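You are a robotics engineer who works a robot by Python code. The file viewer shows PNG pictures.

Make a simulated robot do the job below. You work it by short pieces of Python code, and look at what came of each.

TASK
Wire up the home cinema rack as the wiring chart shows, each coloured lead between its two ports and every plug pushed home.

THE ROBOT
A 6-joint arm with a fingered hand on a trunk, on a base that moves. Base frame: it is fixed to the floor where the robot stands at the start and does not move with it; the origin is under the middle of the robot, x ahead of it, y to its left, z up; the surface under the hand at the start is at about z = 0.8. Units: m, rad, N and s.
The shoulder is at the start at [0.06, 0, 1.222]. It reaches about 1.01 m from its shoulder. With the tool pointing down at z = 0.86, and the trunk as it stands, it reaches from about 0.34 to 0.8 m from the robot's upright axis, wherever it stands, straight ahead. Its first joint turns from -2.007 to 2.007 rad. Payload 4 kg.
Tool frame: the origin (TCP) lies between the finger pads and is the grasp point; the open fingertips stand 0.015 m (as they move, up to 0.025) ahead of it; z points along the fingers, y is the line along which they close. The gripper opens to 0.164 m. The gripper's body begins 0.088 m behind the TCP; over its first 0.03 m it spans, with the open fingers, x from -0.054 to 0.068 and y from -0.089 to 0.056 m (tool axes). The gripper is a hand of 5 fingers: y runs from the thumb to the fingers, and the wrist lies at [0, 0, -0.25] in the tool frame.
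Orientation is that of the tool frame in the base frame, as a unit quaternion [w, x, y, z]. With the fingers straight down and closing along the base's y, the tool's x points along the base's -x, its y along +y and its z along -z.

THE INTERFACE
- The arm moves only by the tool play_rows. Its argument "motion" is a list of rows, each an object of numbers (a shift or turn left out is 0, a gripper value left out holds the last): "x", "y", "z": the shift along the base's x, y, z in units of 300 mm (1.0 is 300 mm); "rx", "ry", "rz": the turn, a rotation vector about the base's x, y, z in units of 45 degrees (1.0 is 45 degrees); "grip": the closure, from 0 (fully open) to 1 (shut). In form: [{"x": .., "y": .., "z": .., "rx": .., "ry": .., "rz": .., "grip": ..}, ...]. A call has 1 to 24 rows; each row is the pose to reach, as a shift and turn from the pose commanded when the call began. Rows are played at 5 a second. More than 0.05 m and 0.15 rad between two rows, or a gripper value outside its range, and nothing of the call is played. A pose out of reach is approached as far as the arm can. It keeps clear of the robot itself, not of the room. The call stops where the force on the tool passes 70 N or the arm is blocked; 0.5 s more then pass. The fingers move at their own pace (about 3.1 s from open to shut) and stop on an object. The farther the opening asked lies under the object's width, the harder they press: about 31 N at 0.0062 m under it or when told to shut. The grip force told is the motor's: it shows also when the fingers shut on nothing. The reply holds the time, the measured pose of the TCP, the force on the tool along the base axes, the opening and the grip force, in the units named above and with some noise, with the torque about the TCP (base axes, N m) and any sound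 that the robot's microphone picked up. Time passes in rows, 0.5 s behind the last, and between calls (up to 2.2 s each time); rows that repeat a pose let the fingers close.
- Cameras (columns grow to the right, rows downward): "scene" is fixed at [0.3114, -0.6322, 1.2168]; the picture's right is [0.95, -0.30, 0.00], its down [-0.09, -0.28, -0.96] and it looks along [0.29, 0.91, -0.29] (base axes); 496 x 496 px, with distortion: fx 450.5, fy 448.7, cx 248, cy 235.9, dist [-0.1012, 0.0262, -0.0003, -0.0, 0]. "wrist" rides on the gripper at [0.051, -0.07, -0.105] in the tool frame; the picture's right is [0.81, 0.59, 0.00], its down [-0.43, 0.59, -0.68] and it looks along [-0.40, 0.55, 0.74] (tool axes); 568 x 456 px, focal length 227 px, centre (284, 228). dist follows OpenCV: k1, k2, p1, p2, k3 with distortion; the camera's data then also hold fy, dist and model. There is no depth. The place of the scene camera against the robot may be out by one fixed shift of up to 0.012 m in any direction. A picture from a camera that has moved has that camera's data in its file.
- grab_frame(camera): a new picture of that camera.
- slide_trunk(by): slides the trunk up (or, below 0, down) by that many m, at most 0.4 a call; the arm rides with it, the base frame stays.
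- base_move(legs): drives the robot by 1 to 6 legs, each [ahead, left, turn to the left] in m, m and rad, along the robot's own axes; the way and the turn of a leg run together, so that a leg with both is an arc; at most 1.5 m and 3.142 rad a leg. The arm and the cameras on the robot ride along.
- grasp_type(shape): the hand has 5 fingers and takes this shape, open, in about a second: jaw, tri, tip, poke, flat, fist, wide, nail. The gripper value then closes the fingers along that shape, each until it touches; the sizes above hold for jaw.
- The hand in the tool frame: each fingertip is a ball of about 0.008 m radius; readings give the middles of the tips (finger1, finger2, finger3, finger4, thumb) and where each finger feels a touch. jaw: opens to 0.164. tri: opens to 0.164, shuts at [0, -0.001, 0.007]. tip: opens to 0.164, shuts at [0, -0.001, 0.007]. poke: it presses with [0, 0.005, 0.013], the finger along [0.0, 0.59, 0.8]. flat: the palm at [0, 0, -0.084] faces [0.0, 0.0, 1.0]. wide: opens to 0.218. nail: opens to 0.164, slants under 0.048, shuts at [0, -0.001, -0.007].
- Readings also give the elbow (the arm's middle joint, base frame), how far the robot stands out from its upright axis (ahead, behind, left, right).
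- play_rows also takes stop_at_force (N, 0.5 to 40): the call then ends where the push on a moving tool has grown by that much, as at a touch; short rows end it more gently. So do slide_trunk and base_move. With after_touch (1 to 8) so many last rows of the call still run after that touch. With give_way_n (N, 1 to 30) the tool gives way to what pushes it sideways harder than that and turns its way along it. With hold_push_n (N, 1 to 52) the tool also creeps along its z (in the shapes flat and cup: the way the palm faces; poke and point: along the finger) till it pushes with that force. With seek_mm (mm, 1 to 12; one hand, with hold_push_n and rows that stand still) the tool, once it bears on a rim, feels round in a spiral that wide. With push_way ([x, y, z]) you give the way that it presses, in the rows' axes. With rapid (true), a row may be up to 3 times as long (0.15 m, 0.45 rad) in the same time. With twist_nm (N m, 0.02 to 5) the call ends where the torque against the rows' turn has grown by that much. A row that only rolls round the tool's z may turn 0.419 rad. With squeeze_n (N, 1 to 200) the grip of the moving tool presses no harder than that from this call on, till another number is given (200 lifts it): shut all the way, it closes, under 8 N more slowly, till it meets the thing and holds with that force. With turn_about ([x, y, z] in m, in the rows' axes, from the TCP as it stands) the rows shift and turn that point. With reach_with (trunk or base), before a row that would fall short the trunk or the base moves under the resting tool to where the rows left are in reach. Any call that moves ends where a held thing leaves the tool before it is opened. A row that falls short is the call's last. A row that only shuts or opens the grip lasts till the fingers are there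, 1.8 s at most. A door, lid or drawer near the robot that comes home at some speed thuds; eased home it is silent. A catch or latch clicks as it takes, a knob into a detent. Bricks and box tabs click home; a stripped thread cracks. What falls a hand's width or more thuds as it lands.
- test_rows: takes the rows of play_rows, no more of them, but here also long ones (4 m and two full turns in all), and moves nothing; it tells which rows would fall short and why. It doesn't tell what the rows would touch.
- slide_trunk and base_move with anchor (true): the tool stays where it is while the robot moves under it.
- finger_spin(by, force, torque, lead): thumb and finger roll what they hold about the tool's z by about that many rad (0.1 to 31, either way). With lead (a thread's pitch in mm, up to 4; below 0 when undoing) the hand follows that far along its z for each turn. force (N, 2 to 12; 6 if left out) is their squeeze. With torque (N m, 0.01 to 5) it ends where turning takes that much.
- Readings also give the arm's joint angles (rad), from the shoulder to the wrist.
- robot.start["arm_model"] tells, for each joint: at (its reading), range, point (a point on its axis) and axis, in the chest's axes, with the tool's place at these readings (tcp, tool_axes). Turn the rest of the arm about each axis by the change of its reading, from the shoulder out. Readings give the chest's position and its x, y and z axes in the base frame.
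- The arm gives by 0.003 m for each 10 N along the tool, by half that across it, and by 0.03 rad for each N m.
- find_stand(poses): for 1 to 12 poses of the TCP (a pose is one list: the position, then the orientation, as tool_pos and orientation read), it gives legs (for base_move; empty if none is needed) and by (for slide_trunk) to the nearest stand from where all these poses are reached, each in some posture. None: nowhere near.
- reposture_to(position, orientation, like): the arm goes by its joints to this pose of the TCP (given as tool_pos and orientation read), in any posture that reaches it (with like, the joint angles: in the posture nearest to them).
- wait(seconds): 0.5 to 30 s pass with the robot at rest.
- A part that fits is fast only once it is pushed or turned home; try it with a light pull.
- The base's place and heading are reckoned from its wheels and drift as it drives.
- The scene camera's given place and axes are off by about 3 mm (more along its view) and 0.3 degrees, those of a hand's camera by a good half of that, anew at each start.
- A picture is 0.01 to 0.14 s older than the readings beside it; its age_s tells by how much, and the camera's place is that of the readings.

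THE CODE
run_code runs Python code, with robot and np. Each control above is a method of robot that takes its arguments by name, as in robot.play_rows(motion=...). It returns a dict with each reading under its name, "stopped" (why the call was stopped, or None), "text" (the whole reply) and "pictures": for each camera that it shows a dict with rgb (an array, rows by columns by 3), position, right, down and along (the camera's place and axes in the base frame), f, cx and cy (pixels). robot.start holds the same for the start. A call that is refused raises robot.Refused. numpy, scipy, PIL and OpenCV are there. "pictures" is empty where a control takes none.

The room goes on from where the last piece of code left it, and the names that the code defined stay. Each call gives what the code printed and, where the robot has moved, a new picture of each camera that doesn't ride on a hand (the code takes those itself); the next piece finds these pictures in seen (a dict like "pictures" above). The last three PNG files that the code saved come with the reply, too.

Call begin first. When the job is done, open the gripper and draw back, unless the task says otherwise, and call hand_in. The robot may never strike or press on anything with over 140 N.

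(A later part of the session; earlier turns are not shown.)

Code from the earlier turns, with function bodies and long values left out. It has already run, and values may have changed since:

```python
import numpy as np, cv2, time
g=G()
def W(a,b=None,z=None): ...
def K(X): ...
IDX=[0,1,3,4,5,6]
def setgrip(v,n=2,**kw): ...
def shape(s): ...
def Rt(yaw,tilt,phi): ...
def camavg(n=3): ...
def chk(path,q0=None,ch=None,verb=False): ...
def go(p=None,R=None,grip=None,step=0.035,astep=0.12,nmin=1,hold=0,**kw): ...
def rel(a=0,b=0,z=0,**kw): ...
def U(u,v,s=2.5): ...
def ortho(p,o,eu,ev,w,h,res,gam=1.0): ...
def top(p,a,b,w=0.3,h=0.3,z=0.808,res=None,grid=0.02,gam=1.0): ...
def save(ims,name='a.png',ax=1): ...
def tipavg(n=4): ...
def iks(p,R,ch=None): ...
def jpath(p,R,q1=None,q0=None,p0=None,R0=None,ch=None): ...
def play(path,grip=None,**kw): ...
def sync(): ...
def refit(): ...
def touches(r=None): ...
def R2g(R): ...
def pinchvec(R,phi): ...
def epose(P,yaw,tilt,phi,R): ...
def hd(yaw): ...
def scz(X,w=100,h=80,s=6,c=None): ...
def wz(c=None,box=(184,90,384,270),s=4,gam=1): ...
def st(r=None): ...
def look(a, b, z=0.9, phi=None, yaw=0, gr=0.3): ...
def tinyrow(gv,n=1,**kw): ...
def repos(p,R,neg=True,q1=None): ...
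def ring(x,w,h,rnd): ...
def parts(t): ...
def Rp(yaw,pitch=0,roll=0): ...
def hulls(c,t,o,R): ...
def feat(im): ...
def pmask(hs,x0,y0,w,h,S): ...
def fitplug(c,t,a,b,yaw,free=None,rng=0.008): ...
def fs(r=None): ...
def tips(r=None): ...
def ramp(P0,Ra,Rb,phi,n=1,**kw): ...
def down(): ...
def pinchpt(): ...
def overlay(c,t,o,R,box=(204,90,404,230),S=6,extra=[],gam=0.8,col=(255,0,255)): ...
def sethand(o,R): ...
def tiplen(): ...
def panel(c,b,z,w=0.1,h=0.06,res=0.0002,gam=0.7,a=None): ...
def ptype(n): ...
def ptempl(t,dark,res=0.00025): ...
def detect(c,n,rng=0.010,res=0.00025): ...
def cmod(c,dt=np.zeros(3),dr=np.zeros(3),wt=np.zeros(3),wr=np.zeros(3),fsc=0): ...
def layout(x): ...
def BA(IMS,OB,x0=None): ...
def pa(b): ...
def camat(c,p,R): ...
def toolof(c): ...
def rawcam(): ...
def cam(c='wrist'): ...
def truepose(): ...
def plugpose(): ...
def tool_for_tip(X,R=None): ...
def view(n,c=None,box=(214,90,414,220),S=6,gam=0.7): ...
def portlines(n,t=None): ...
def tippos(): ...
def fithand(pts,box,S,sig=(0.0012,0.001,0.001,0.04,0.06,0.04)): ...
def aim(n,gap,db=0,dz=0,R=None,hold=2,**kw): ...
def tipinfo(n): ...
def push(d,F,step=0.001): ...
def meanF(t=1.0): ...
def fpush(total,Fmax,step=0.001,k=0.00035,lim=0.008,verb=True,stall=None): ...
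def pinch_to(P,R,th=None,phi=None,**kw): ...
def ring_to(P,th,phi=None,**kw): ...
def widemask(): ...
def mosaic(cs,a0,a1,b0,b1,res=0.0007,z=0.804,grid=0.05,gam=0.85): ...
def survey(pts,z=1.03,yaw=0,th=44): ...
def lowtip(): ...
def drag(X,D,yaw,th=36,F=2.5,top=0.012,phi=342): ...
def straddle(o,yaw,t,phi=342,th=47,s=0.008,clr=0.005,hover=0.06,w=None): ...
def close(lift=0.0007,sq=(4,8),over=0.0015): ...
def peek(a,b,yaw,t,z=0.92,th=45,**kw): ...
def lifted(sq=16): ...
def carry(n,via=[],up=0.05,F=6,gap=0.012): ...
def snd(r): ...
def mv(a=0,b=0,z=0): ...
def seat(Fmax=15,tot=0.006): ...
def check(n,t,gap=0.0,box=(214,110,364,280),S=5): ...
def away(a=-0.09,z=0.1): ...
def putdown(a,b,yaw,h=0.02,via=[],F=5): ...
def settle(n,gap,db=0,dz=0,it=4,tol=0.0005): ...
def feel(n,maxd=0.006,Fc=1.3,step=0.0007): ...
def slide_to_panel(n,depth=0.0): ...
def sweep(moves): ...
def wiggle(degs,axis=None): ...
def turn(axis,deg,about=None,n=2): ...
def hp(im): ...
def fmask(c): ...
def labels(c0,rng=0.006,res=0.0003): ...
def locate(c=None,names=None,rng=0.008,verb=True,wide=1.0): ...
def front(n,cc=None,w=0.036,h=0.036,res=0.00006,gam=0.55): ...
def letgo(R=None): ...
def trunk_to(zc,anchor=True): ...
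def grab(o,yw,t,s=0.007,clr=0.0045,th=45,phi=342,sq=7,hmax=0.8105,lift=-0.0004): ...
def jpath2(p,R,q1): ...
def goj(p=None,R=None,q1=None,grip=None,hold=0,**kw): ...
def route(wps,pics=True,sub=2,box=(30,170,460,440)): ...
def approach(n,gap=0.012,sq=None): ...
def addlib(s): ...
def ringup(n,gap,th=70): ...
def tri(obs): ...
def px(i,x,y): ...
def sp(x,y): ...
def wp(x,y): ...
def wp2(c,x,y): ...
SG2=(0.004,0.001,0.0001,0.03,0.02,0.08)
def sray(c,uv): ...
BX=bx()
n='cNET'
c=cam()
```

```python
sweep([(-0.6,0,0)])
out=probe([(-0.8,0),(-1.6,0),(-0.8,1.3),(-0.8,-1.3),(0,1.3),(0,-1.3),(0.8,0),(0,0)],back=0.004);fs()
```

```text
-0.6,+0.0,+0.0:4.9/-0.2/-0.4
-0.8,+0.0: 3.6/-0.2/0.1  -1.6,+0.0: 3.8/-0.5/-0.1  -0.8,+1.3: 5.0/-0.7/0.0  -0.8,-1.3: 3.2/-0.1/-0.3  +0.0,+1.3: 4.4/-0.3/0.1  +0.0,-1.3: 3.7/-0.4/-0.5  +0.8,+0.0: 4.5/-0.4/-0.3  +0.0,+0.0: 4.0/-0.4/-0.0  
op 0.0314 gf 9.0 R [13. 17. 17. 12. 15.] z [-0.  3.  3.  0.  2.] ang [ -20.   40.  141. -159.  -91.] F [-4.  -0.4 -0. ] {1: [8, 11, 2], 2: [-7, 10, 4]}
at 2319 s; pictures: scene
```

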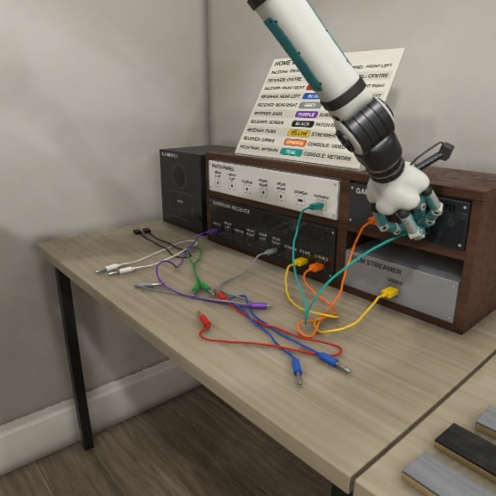

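```python
out=probe([(-0.8,-1.3),(-0.8,-2.4),(-0.8,-3.5),(-1.7,-2.0),(-1.7,-0.9)],back=0.004)
best=min(out);toprobe(best[1],best[2],back=0.004);print(best)
r,F,d=fpush(0.003,5.0,k=0.0003,lim=0.0015,step=0.0008)
c=cam();locate(c);tipinfo(n)
save([view(n,c,BX,6),wz(c,(244,140,294,200),15,0.8),front(n,gam=0.6)[:,50:550]],'a.png');fs()
```

```text
-0.8,-1.3: 4.2/-0.7/-0.2  -0.8,-2.4: 3.9/0.5/0.2  -0.8,-3.5: 3.2/0.3/0.0  -1.7,-2.0: 3.1/0.2/-0.1  -1.7,-0.9: 2.9/0.0/-0.4  
(np.float64(2.9), -1.7, -0.9)
1:4.9/-0.2/-0.4 2:6.4/0.1/-0.5 lat [ 0.  -0.1]
loc ['pSCREEN', 'cnet'] off [-3.7  1.  -1.4] rot [-2.6  4.4 -3.8] vs reading [-0.2  0.9 -1.9] res 0.03
tip rel. port mm [ 1.2 -2.3 -1.1] yaw -0.5 pitch -0.1
op 0.0315 gf 9.2 R [13. 18. 17. 12. 15.] z [-0.  4.  3.  0.  2.] ang [ -20.   39.  141. -159.  -91.] F [-6.4  0.1 -0.4] {1: [8, 12, 3], 2: [-7, 11, 3]}
at 2343 s; pictures: scene, a.png
```

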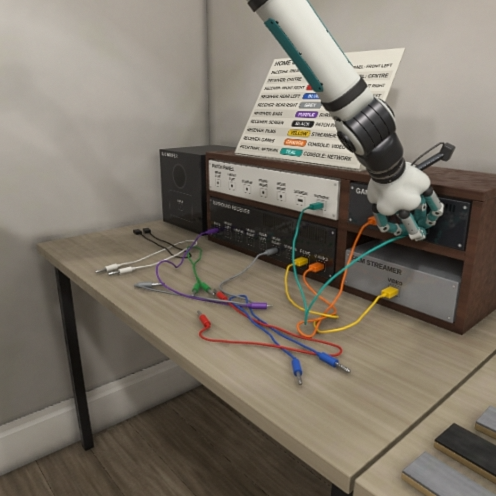

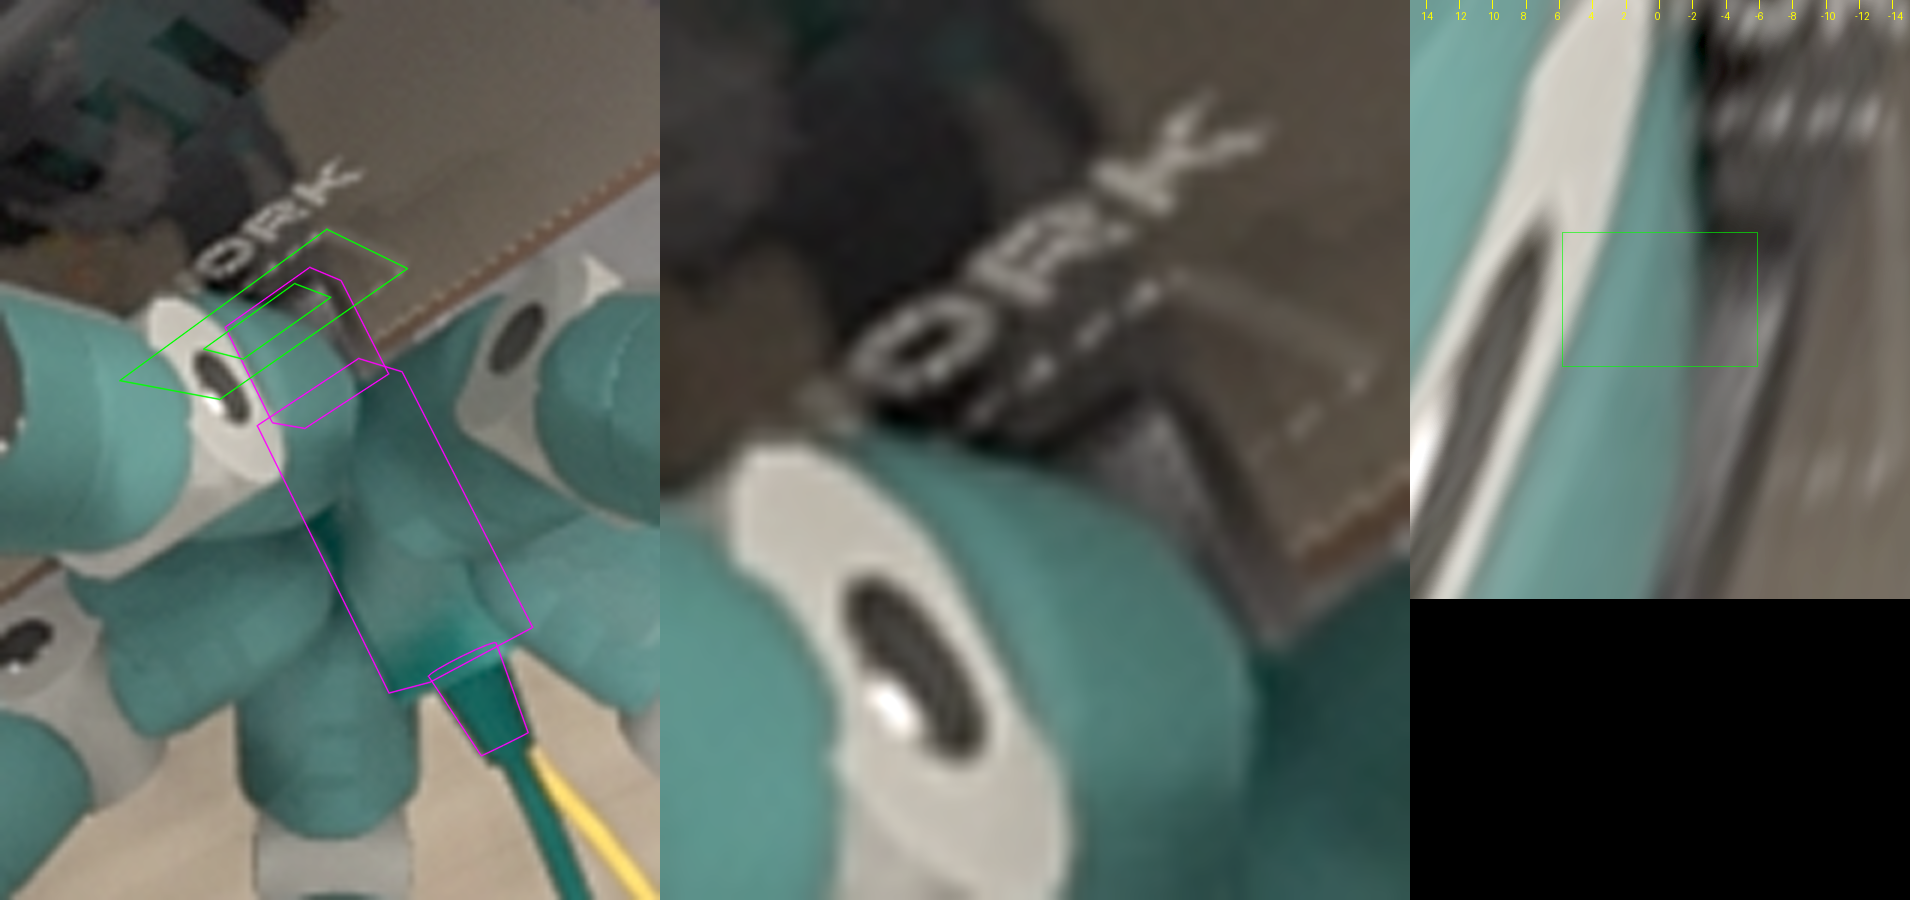

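```python
addlib('''
def touchF(F0=1.8,step=0.0006,nmax=12):
    for i in range(nmax):
        F=mv(a=step)
        if -F[0]>F0: break
    return F
def latsweep(d,n,F0=1.8):
    out=[]
    for i in range(n):
        F=mv(b=d*1e-3);out.append('%.1f/%.1f/%.1f'%(-F[0],F[1],F[2]))
    print('  '.join(out))
''')
sweep([(-5.0,0,0),(0,0.2,1.2)]);print(touchF());c=cam();locate(c);v0=front(n,gam=0.6)[100:500,50:550]
latsweep(0.6,7);c=cam();locate(c);tipinfo(n)
save([v0,front(n,gam=0.6)[100:500,50:550],wz(c,(244,140,294,200),12,0.8)],'a.png');fs()
```

```text
-5.0,+0.0,+0.0:0.1/-0.1/-0.4  +0.0,+0.2,+1.2:0.2/-0.4/-0.1
[-3.1 -0.1 -0.3]
loc ['cnet'] off [-2.4  2.3 -0.8] rot [-2.1  4.7 -3.1] vs reading [-0.6 -0.1 -0.3] res 0.01
3.7/-0.3/0.0  3.5/-0.5/-0.2  3.2/-0.3/0.1  3.5/-0.4/-0.1  3.3/-0.6/-0.4  2.7/-0.6/0.0  3.6/-0.9/0.1
loc ['pSCREEN', 'cnet'] off [-2.8  0.4  0. ] rot [-3.4  4.4 -4.4] vs reading [ 0.7 -1.5 -1.7] res 0.02
tip rel. port mm [0.1 1.5 1.5] yaw -0.6 pitch -0.1
op 0.0316 gf 9.4 R [13. 19. 17. 12. 15.] z [-0.  3.  3.  0.  2.] ang [ -20.   39.  141. -159.  -91.] F [-3.6 -0.9  0.1] {0: [10, -1, 9], 1: [8, 11, 2], 2: [-7, 11, 3]}
at 2365 s; pictures: scene, a.png
```

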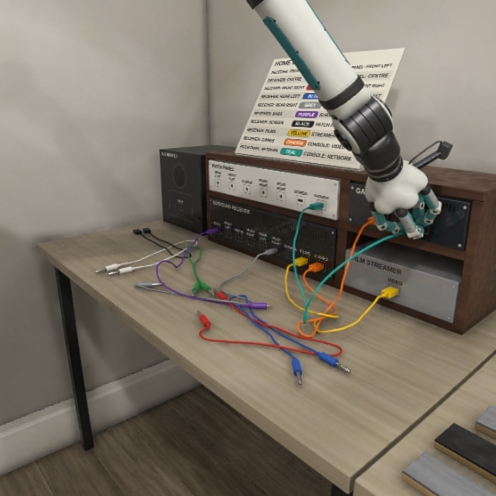

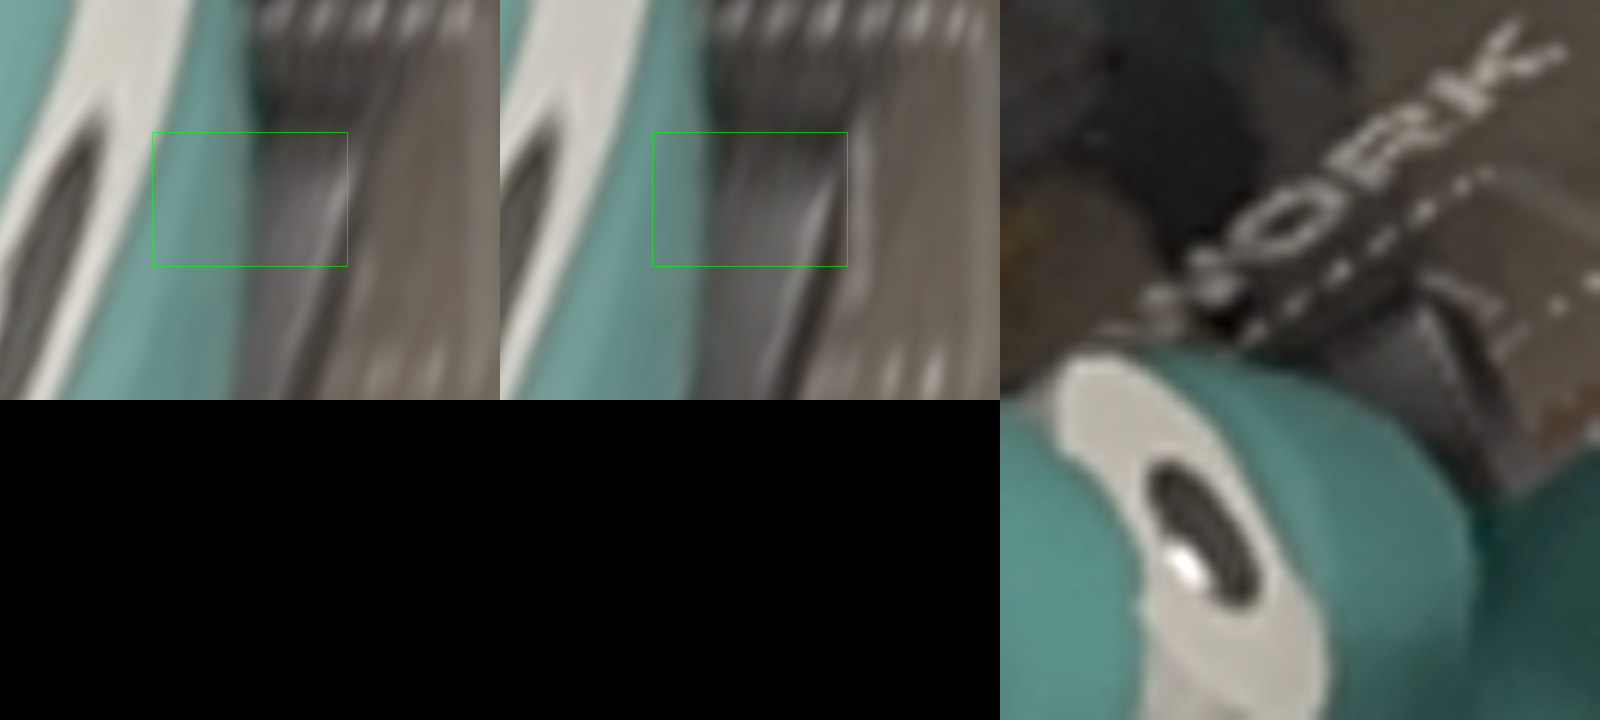

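```python
sweep([(-3.0,-1.0,0),(0,0,-1.1)]);print(touchF(1.0,0.0004));c=cam();locate(c,verb=False);V=[front(n,gam=0.6)[100:500,150:550]]
for i in range(3):
    latsweep(-0.6,2);c=cam();locate(c,verb=False);tipinfo(n);V.append(front(n,gam=0.6)[100:500,150:550])
save(V,'a.png');fs()
```

```text
-3.0,-1.0,+0.0:0.2/-0.2/-0.4  +0.0,+0.0,-1.1:0.0/-0.1/-0.2
[-1.4 -0.  -0.4]
1.6/-0.1/0.1  2.4/-0.1/-0.2
tip rel. port mm [0.3 0.4 0.1] yaw -0.5 pitch -0.0
2.4/0.2/-0.1  1.2/0.1/-0.2
tip rel. port mm [-0.1 -1.1  0.1] yaw -0.5 pitch -0.1
2.1/0.4/0.0  2.1/0.5/-0.3
tip rel. port mm [ 0.2 -1.5  0.7] yaw -0.5 pitch -0.0
op 0.0316 gf 8.7 R [13. 18. 17. 12. 15.] z [-0.  2.  3.  0.  2.] ang [ -20.   38.  141. -159.  -91.] F [-2.1  0.5 -0.3] {1: [7, 10, 3], 2: [-8, 10, 2]}
at 2386 s; pictures: scene, a.png
```

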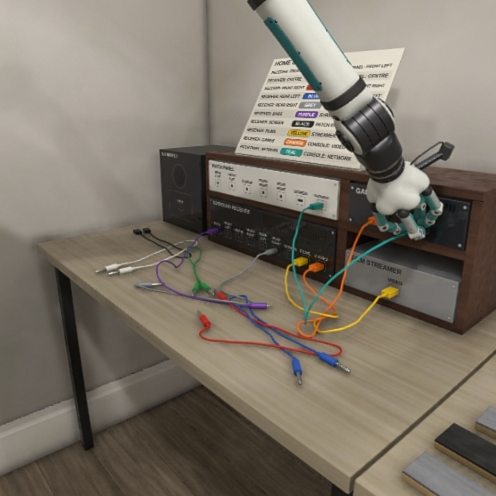

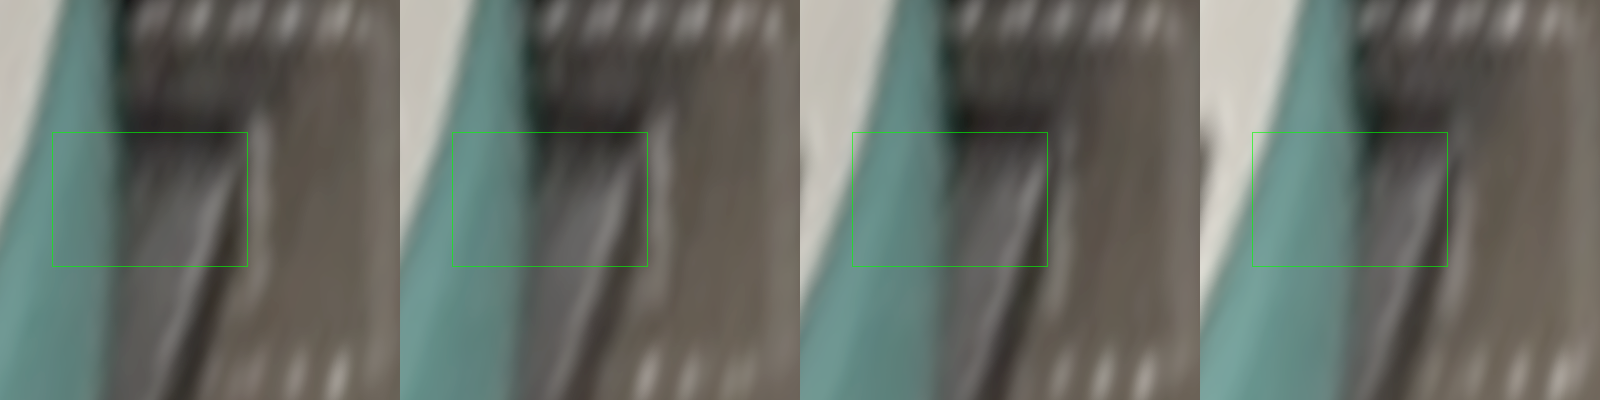

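```python
V=[];sweep([(-2.5,1.6,0)])
for i in range(3):
    sweep([(0,0,-2.0)]);print(touchF(0.9,0.0006));c=cam();locate(c,verb=False);tipinfo(n);V.append(front(n,gam=0.6)[60:540,150:550]);V.append(wz(c,(264,150,294,182),15,0.7))
    if i<2: mv(a=-0.0025)
save(V[0::2],'a.png');save(V[1::2],'b.png');fs()
```

```text
-2.5,+1.6,+0.0:0.2/0.0/-0.2
+0.0,+0.0,-2.0:0.0/-0.2/0.0
[-1.2  0.4 -0.3]
tip rel. port mm [ 2.5  0.5 -1.7] yaw -0.5 pitch -0.0
+0.0,+0.0,-2.0:-0.0/0.2/-0.1
[-1.6  0.5 -0.2]
tip rel. port mm [ 2.5 -0.5 -3.3] yaw -0.5 pitch -0.0
+0.0,+0.0,-2.0:0.5/0.3/-0.3
[-1.   0.9  0.1]
tip rel. port mm [ 1.6 -0.4 -5.3] yaw -0.4 pitch -0.0
op 0.0316 gf 8.5 R [13. 17. 17. 12. 15.] z [-0.  3.  3.  0.  2.] ang [ -20.   39.  141. -159.  -91.] F [-1.   0.9  0.1] {1: [7, 10, 3], 2: [-8, 10, 4], 3: [-9, -2, 7]}
at 2421 s; pictures: scene, a.png, b.png
```

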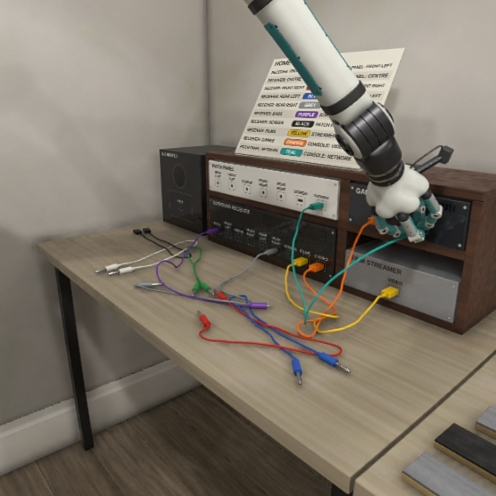

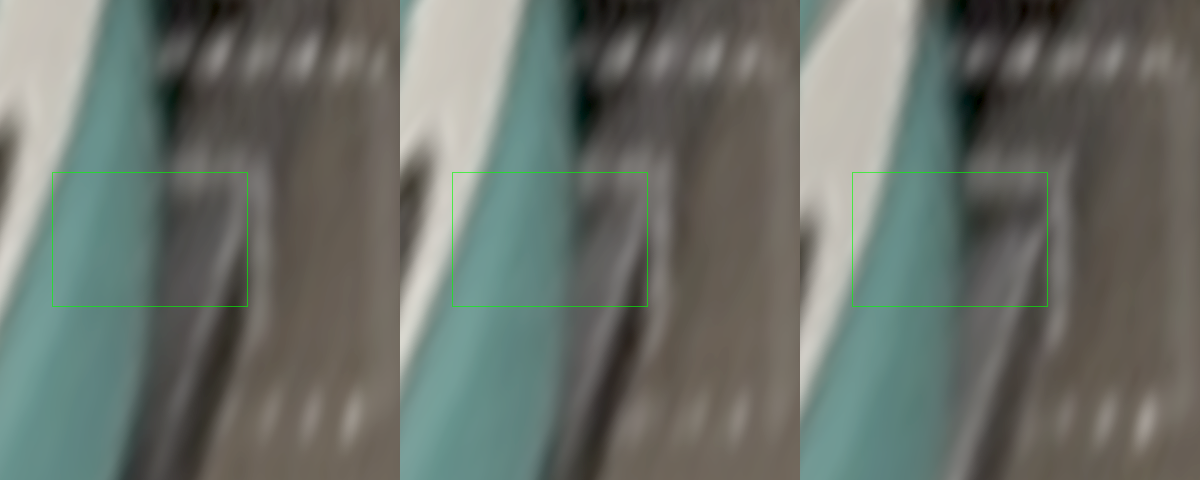

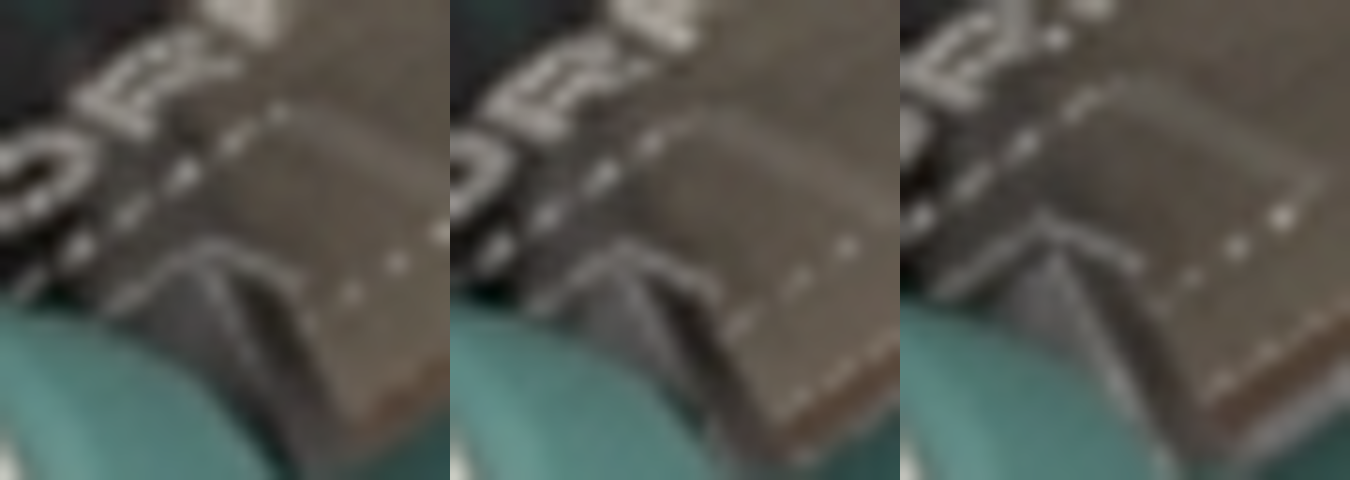

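```python
sweep([(-2.5,0,0),(0,0.7,3.0),(2.0,0,0),(1.2,0,0)])
addlib('''
def epush(total,Fmax,k=0.0003,lim=0.0015,step=0.0009,zb=0.06):
    """as fpush, but ends too when an idle finger meets the panel or the plug slips"""
    lat=np.zeros(2);d=0;F=np.zeros(3);log=[];hist=[]
    while d<total-1e-6:
        Fl=F[1:]-[0,-0.25-zb*F[0]] if d else F[1:]
        c=np.clip(np.where(np.abs(Fl)>0.35,Fl,0)*k,-.0007,.0007);c=np.clip(lat+c,-lim,lim)-lat;lat+=c
        r=play([(g.p+W(step,c[0],c[1]),g.R)]*5);d+=step;F=K(r['mean force']);x=snd(r)
        log.append('%.0f:%.1f/%.1f/%.1f%s'%(d*1e3,-F[0],F[1],F[2],x or ''))
        idle=[t for i,t in enumerate(r.get('touch',[])) if t and i not in PAIR[g.phi] and np.hypot(t[0],t[1])>0.022]
        if idle: log.append('idle finger touches')
        if -F[0]>Fmax or r['stopped'] or x or idle: break
    print(' '.join(log),'lat',(lat*1e3).round(1));return r,F,d
''')
r,F,d=epush(0.010,7.5)
c=cam();locate(c);tipinfo(n);save([view(n,c,BX,6)],'a.png');fs()
```

```text
-2.5,+0.0,+0.0:-0.2/0.4/-0.3  +0.0,+0.7,+3.0:0.1/-0.0/0.0  +2.0,+0.0,+0.0:0.4/0.1/-0.4  +1.2,+0.0,+0.0:1.6/0.5/-0.3
1:2.5/0.3/-0.4 2:2.9/0.5/-0.2 3:3.6/0.1/-0.4 4:4.1/0.1/-0.3 4:4.4/-0.1/0.1 5:4.1/0.3/0.2 6:5.6/0.4/0.2 7:6.7/-0.1/0.7 8:3.3/-0.0/-0.0 9:2.6/0.4/0.1 10:5.5/0.0/0.3 idle finger touches lat [0.4 0.2]
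no ports seen
tip rel. port mm [12.2  0.7 -2.1] yaw -0.4 pitch -0.0
op 0.0315 gf 9.7 R [13. 17. 17. 12. 15.] z [-0.  3.  3.  0.  2.] ang [ -20.   39.  137. -159.  -91.] F [-5.5  0.   0.3] {1: [7, 11, 6], 2: [-8, 11, 6], 4: [0, -50, -23]}
at 2442 s; pictures: scene, a.png
```

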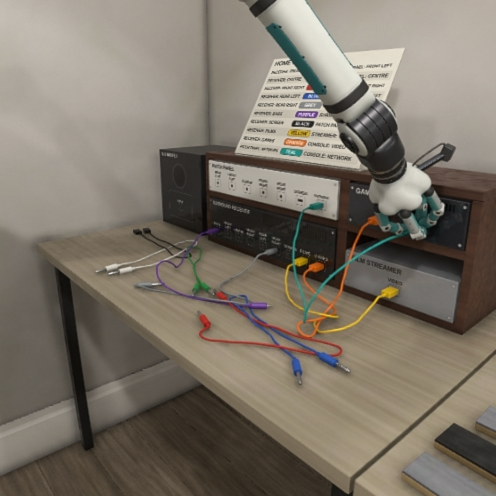

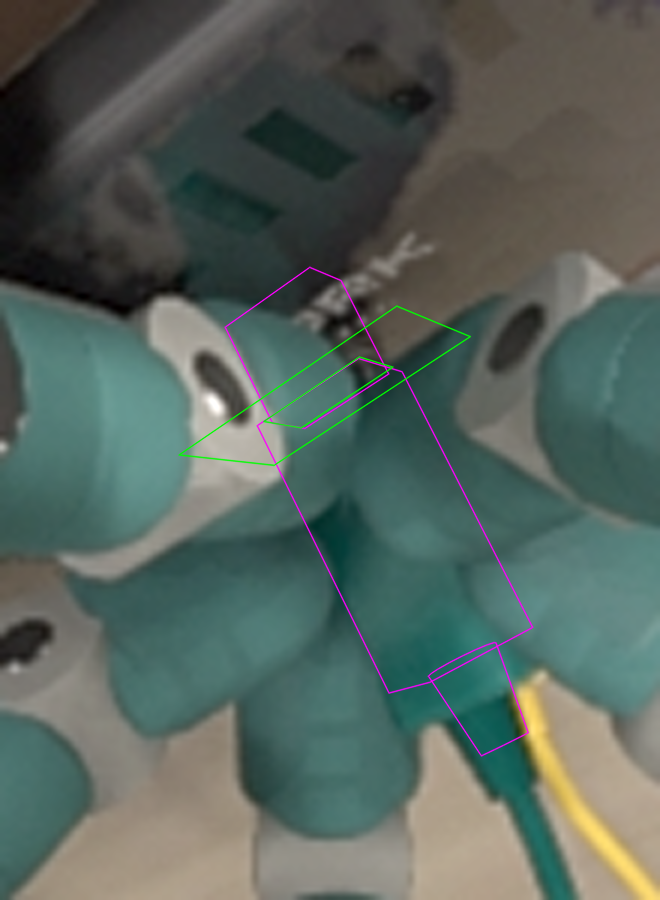

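```python
mv(a=-0.002);letgo();v0=check(n,'rj',0.006)
ringup(n,0.0065);save([v0,check(n,'rj',0.006)],'a.png');st()
```

```text
op 0.0358 gf 0.0 R [26. 25. 26. 25. 26.] z [6. 8. 6. 7. 7.] ang [ -16.   54.  126. -161.  -90.] F [-0.   0.   0.3] {}
loc ['pSCREEN', 'cnet'] off [-2.1  1.5 -0.5] rot [-2.5  2.9 -2.7] vs reading [-0.3 -0.4 -0.5] res 0.01
op 0.0153 gf 0.1 R [16. 15. 17. 16. 16.] z [7. 7. 7. 7. 7.] ang [ -19.   56.  129. -160.  -89.] F [-0.1 -0.1  0. ] {}
op 0.0002 gf 2.9 R [ 8.  9. 10.  9.  8.] z [10. 10. 10. 11.  9.] ang [ -11.   56.  118. -159.  -95.] F [-2.1  0.2 -0.3] {0: [3, -1, 12], 1: [1, 4, 13], 2: [-1, 4, 13], 3: [-4, -2, 12], 4: [0, -4, 11]}
loc ['cNET'] off [-5.3  1.4 -0.4] rot [-0.1  4.5 -4.1] vs reading [-0.3 -0.9 -0.8] res 0.02
t 2454.9 abz [ 0.7588 -0.321   0.9938] F [-2.1  0.2 -0.3] open 0.0002 gf 2.9 q [ 0.59  1.42  1.28 -0.75 -0.87 -2.83]
  touch [[0.0033, -0.0011, 0.0123], [0.001, 0.0043, 0.0134], [-0.0007, 0.0043, 0.0126], [-0.0035, -0.0023, 0.0122], [0.0, -0.0035, 0.0112]]
at 2455 s; pictures: scene, a.png
```

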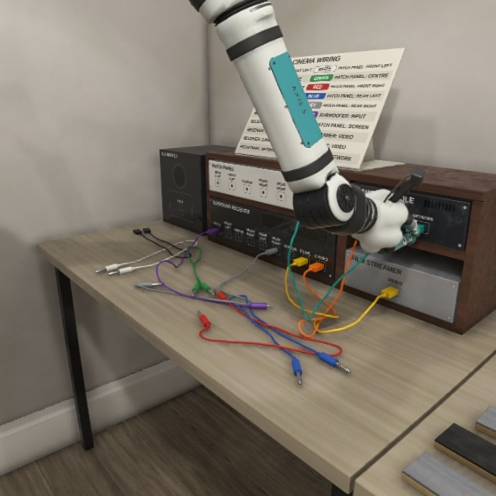

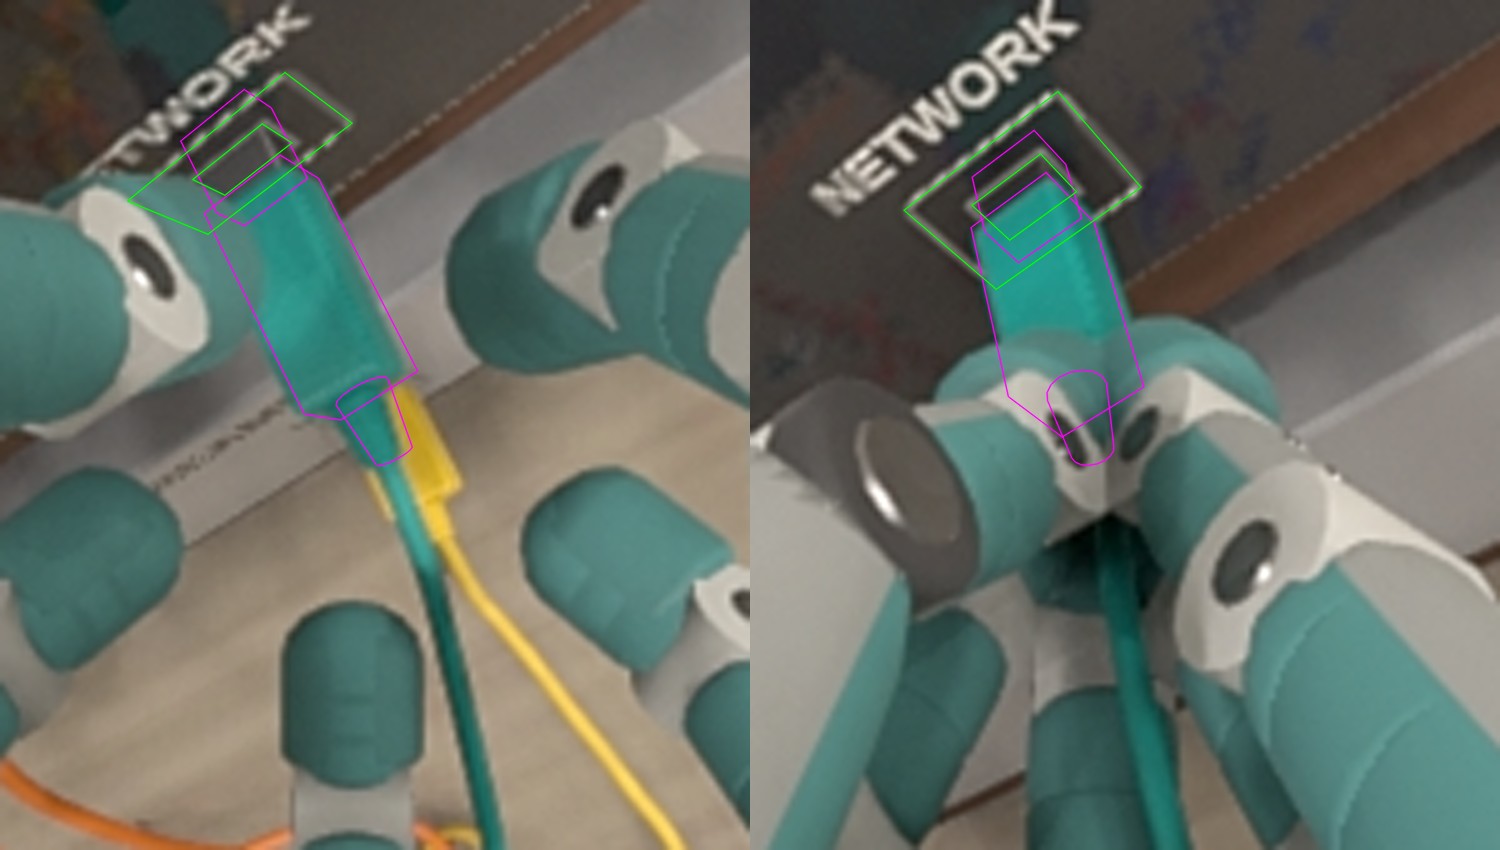

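```python
if home(n,'rj'):
    away(z=0.04,b=-0.02);go(W(0.55,-0.25,1.08),Rt(10,45,270));trunk_to(1.30);repos(W(0.53,-0.2,1.06),Rt(0,44,342))
    cs=survey([(0.50,-0.2),(0.52,0.0),(0.54,0.2)],z=1.0);save(mosaic(cs,0.38,0.80,-0.42,0.42,res=0.00046),'b.png')
```

```text
1:8.3/0.5/0.1 2:9.6/0.3/0.1 3:10.9/0.4/-0.1 4:12.1/-0.1/0.2 5:13.4/0.1/-0.0 6:14.5/0.4/0.4 7:12.6/-0.3/0.5snap lat [0.2 0. ]
1:10.9/-0.3/0.4 2:12.9/-0.4/0.6 3:14.2/0.3/0.9 4:15.4/-0.3/1.8 5:16.8/0.4/1.2 6:19.2/0.4/1.5 lat [0.  0.5]
op 0.0002 gf 2.9 R [8. 9. 9. 8. 7.] z [10. 10. 11. 11.  9.] ang [ -11.   56.  128. -170.  -87.] F [-19.2   0.4   1.5] {0: [3, 0, 14], 1: [2, 4, 13], 2: [-2, 4, 14], 3: [-3, -2, 12], 4: [-1, -3, 11]}
loc ['cnet'] off [-2.3  1.9 -0.3] rot [ 1.4  4.4 -4.9] vs reading [ 0.3 -0.2  0.3] res 0.01
t 2482.4 abz [ 0.6603 -0.3441  1.0611] F [ 0.1 -0.4 -0.2] open 0.0411 gf 0.0 q [ 0.67  1.    1.65 -1.24 -0.49 -2.46]
at 2501 s; pictures: scene, a.png, b.png
```

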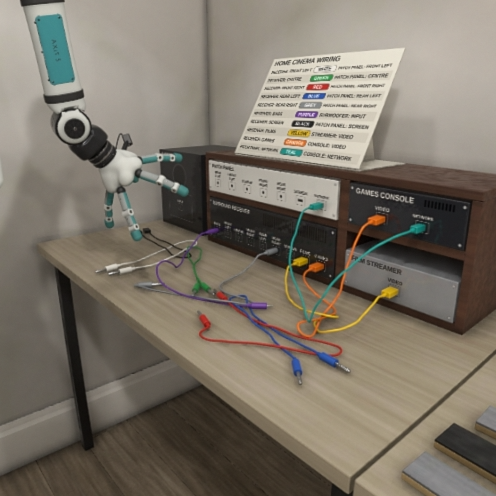

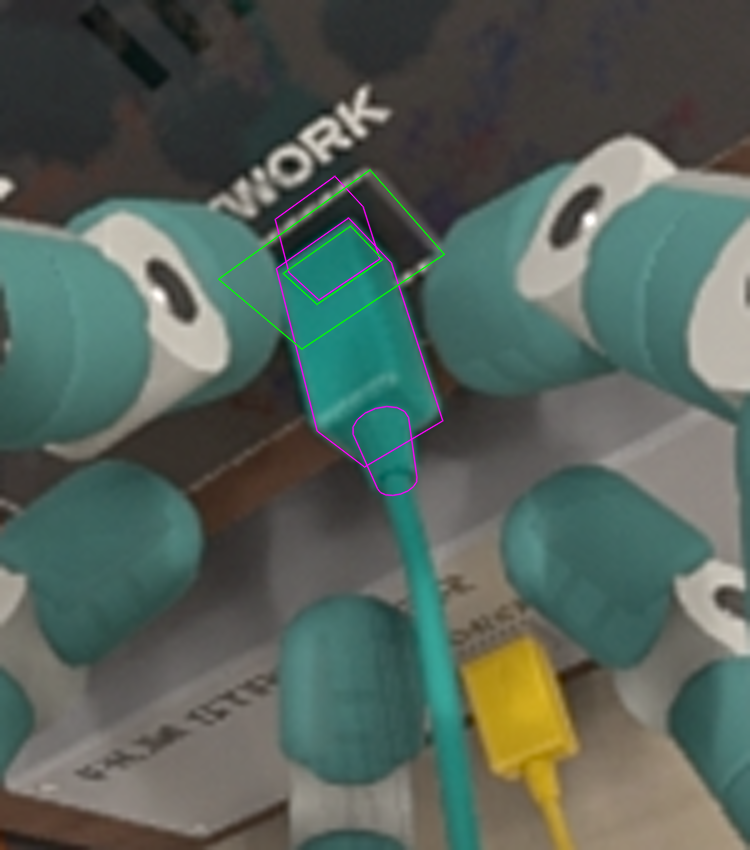

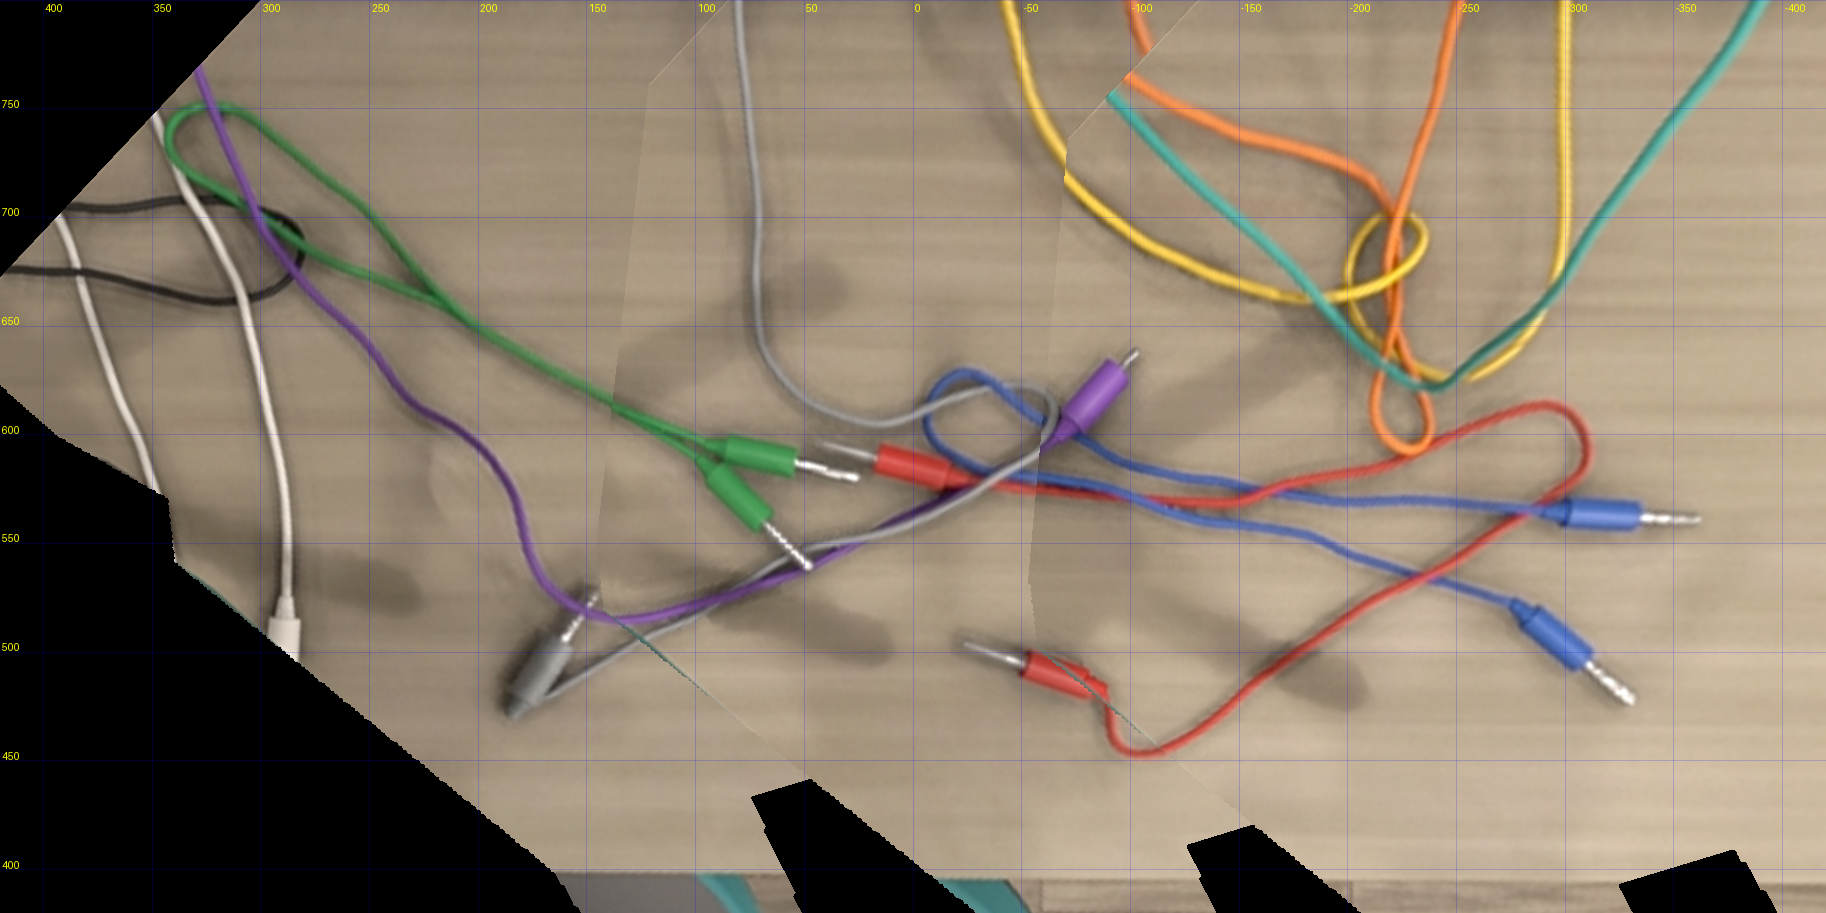

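```python
cs=[]
for a,b,z,yw,th in [(0.52,0.26,0.95,0,45),(0.55,0.12,0.95,40,45),(0.62,0.22,0.97,10,35)]:
    goj(W(a,b,z),Rt(yw,th,342),hold=3);cs.append(cam())
purf=lambda f:(f[...,2]>f[...,1]*1.25+4)&(f[...,0]>f[...,1]*1.1)
for a in (0.53,0.55,0.57,0.59,0.61,0.63,0.65,0.68,0.71,0.74): print(carve(cs,purf,a,a+0.0005,0.13,0.36,0.8,0.86,res=0.001))
save([wz(c,(0,0,568,456),1.15) for c in cs],'a.png')
```

```text
(array([0.53 , 0.18 , 0.838]), np.float64(0.79))
(array([0.55 , 0.19 , 0.845]), np.float64(0.74))
(array([0.57 , 0.194, 0.838]), np.float64(0.66))
(array([0.59 , 0.206, 0.826]), np.float64(0.6))
(array([0.61 , 0.225, 0.804]), np.float64(0.69))
(array([0.63 , 0.243, 0.801]), np.float64(0.72))
(array([0.65 , 0.259, 0.8  ]), np.float64(0.73))
(array([0.68 , 0.29 , 0.806]), np.float64(0.89))
(array([0.71 , 0.308, 0.818]), np.float64(0.82))
(array([0.74 , 0.321, 0.819]), np.float64(0.53))
at 2506 s; pictures: scene, a.png
```

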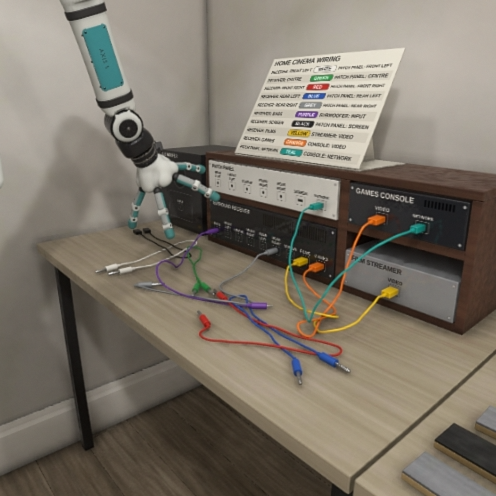

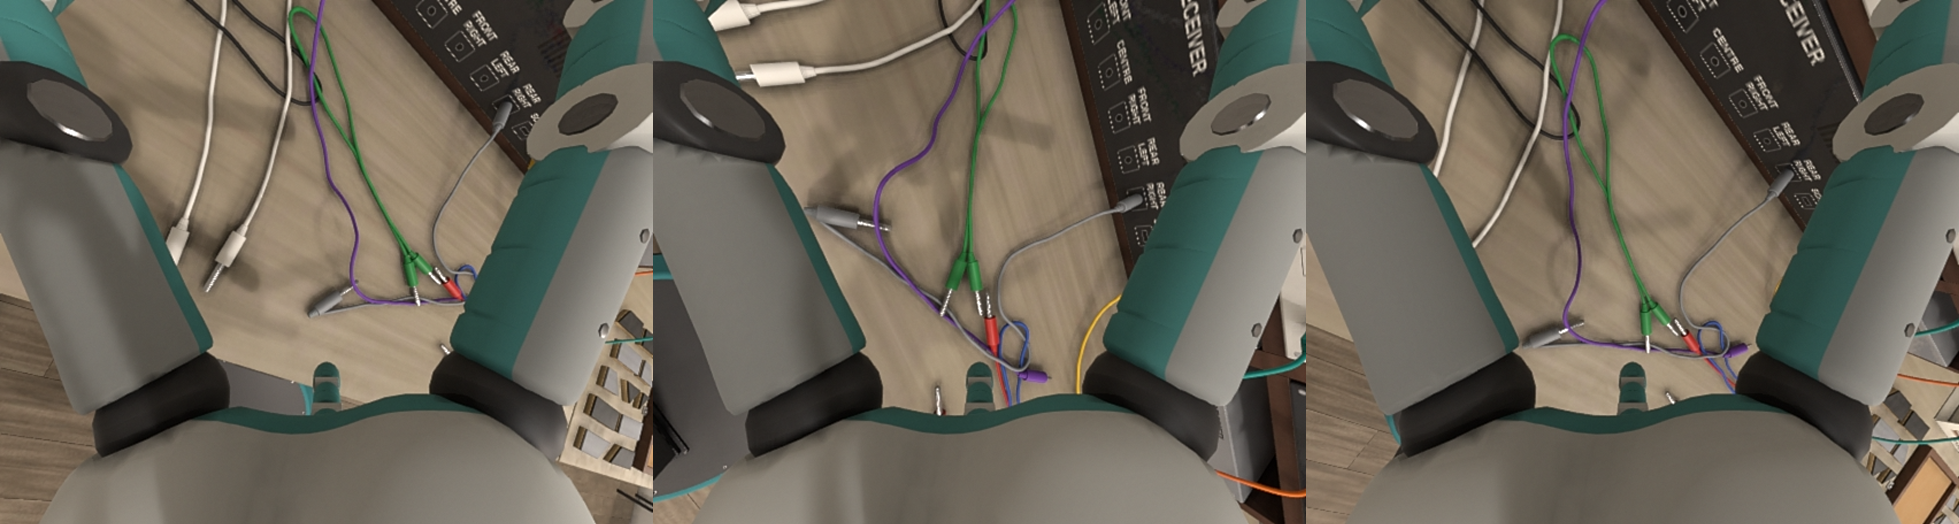

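```python
shape('jaw');setgrip(R2g(0.03),2,squeeze_n=200)
C=W(0.555,0.191,0.844);Rh=Rt(-72,38,342);f=np.radians(162);off=np.array([0.008*np.cos(f),0.008*np.sin(f),-0.021]);ph=C-Rh@off
print(K(ph),[q[IDX].round(2).tolist() for q in iks(ph,Rh)])
for a,b,z,yw,th in [(0.53,0.09,0.88,-60,55),(0.55,0.04,0.93,-50,70),(0.58,0.06,1.02,-45,78),(0.60,0.10,1.09,-40,80)]:
    R1=Rt(yw,th,342);print([q[IDX].round(2).tolist() for q in iks(W(a,b,z)-R1@HOFF,R1) if q[5]<0])
goj(ph-0.075*Rh[:,2],Rh,hold=2);c0=cam()
go(ph,step=0.006,hold=2,stop_at_force=2.0);c1=cam();fs();st()
save([wz(c0,(134,100,434,400),2),wz(c1,(134,100,434,400),2),scz(C,100,100,6)],'a.png')
```

```text
[0.5609 0.1727 0.8324] [[-0.62, 1.23, 1.47, -0.87, 0.88, -1.81], [-0.62, 1.23, 1.47, 2.27, -0.88, 1.33]]
[[-0.58, 1.15, 1.81, 1.74, -0.98, 1.66]]
[[-0.52, 1.12, 1.94, 1.41, -1.21, 1.8]]
[[-0.54, 0.96, 2.0, 1.35, -1.32, 1.71]]
[[-0.58, 0.81, 2.02, 1.34, -1.32, 1.58]]
op 0.0432 gf 0.0 R [30. 30. 30. 29. 30.] z [6. 6. 7. 7. 8.] ang [ -18.   53.  128. -164.  -90.] F [ 0. -0. -0.] {}
t 2516.2 abz [0.5604 0.1727 0.8326] F [ 0. -0. -0.] open 0.0432 gf 0.0 q [-0.62  1.23  1.48  2.27 -0.88  1.33]
at 2516 s; pictures: scene, a.png
```

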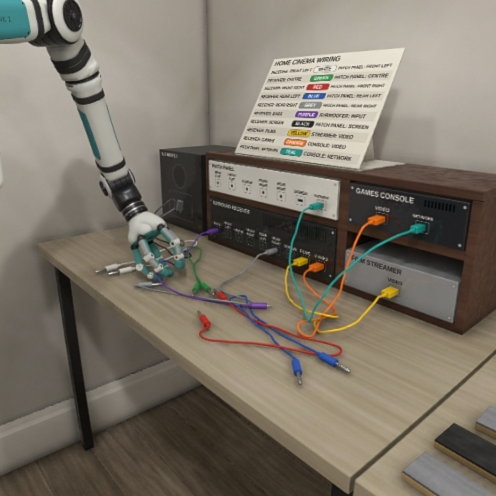

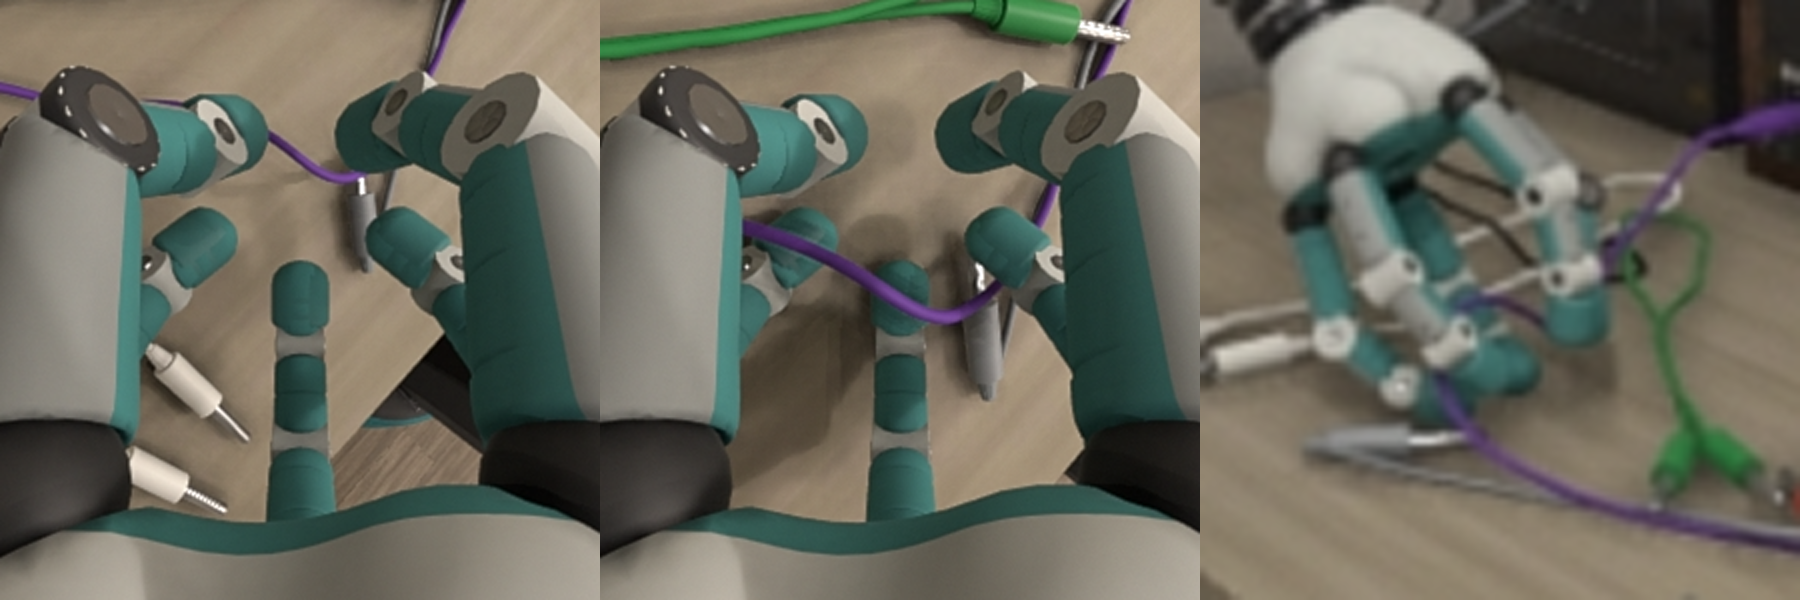

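```python
setgrip(R2g(0.014),4,squeeze_n=2);fs()
hookto([(0.545,0.17,0.87,-65,62,342),(0.53,0.09,0.895,-55,72,342),(0.55,0.04,0.94,-48,76,342)],F=3.5,box=(110,200,360,370))
H=K(g.p+g.R@HOFF);A=np.array([0.777,0.325,0.846]);print(H,np.linalg.norm(H-A))
```

```text
op 0.0116 gf 0.0 R [13. 14. 14. 15. 14.] z [7. 7. 6. 6. 8.] ang [ -22.   57.  127. -161.  -91.] F [ 0.1  0.  -0.2] {}
(0.545, 0.17, 0.87) F [-0.1  1.3 -0.8] [] 
(0.53, 0.09, 0.895) F [0.6 1.1 0.2] [] 
(0.55, 0.04, 0.94) F [ 0.8  0.8 -0.7] [] 
[0.55 0.04 0.94] 0.3762844668598479
at 2528 s; pictures: scene, a.png
```

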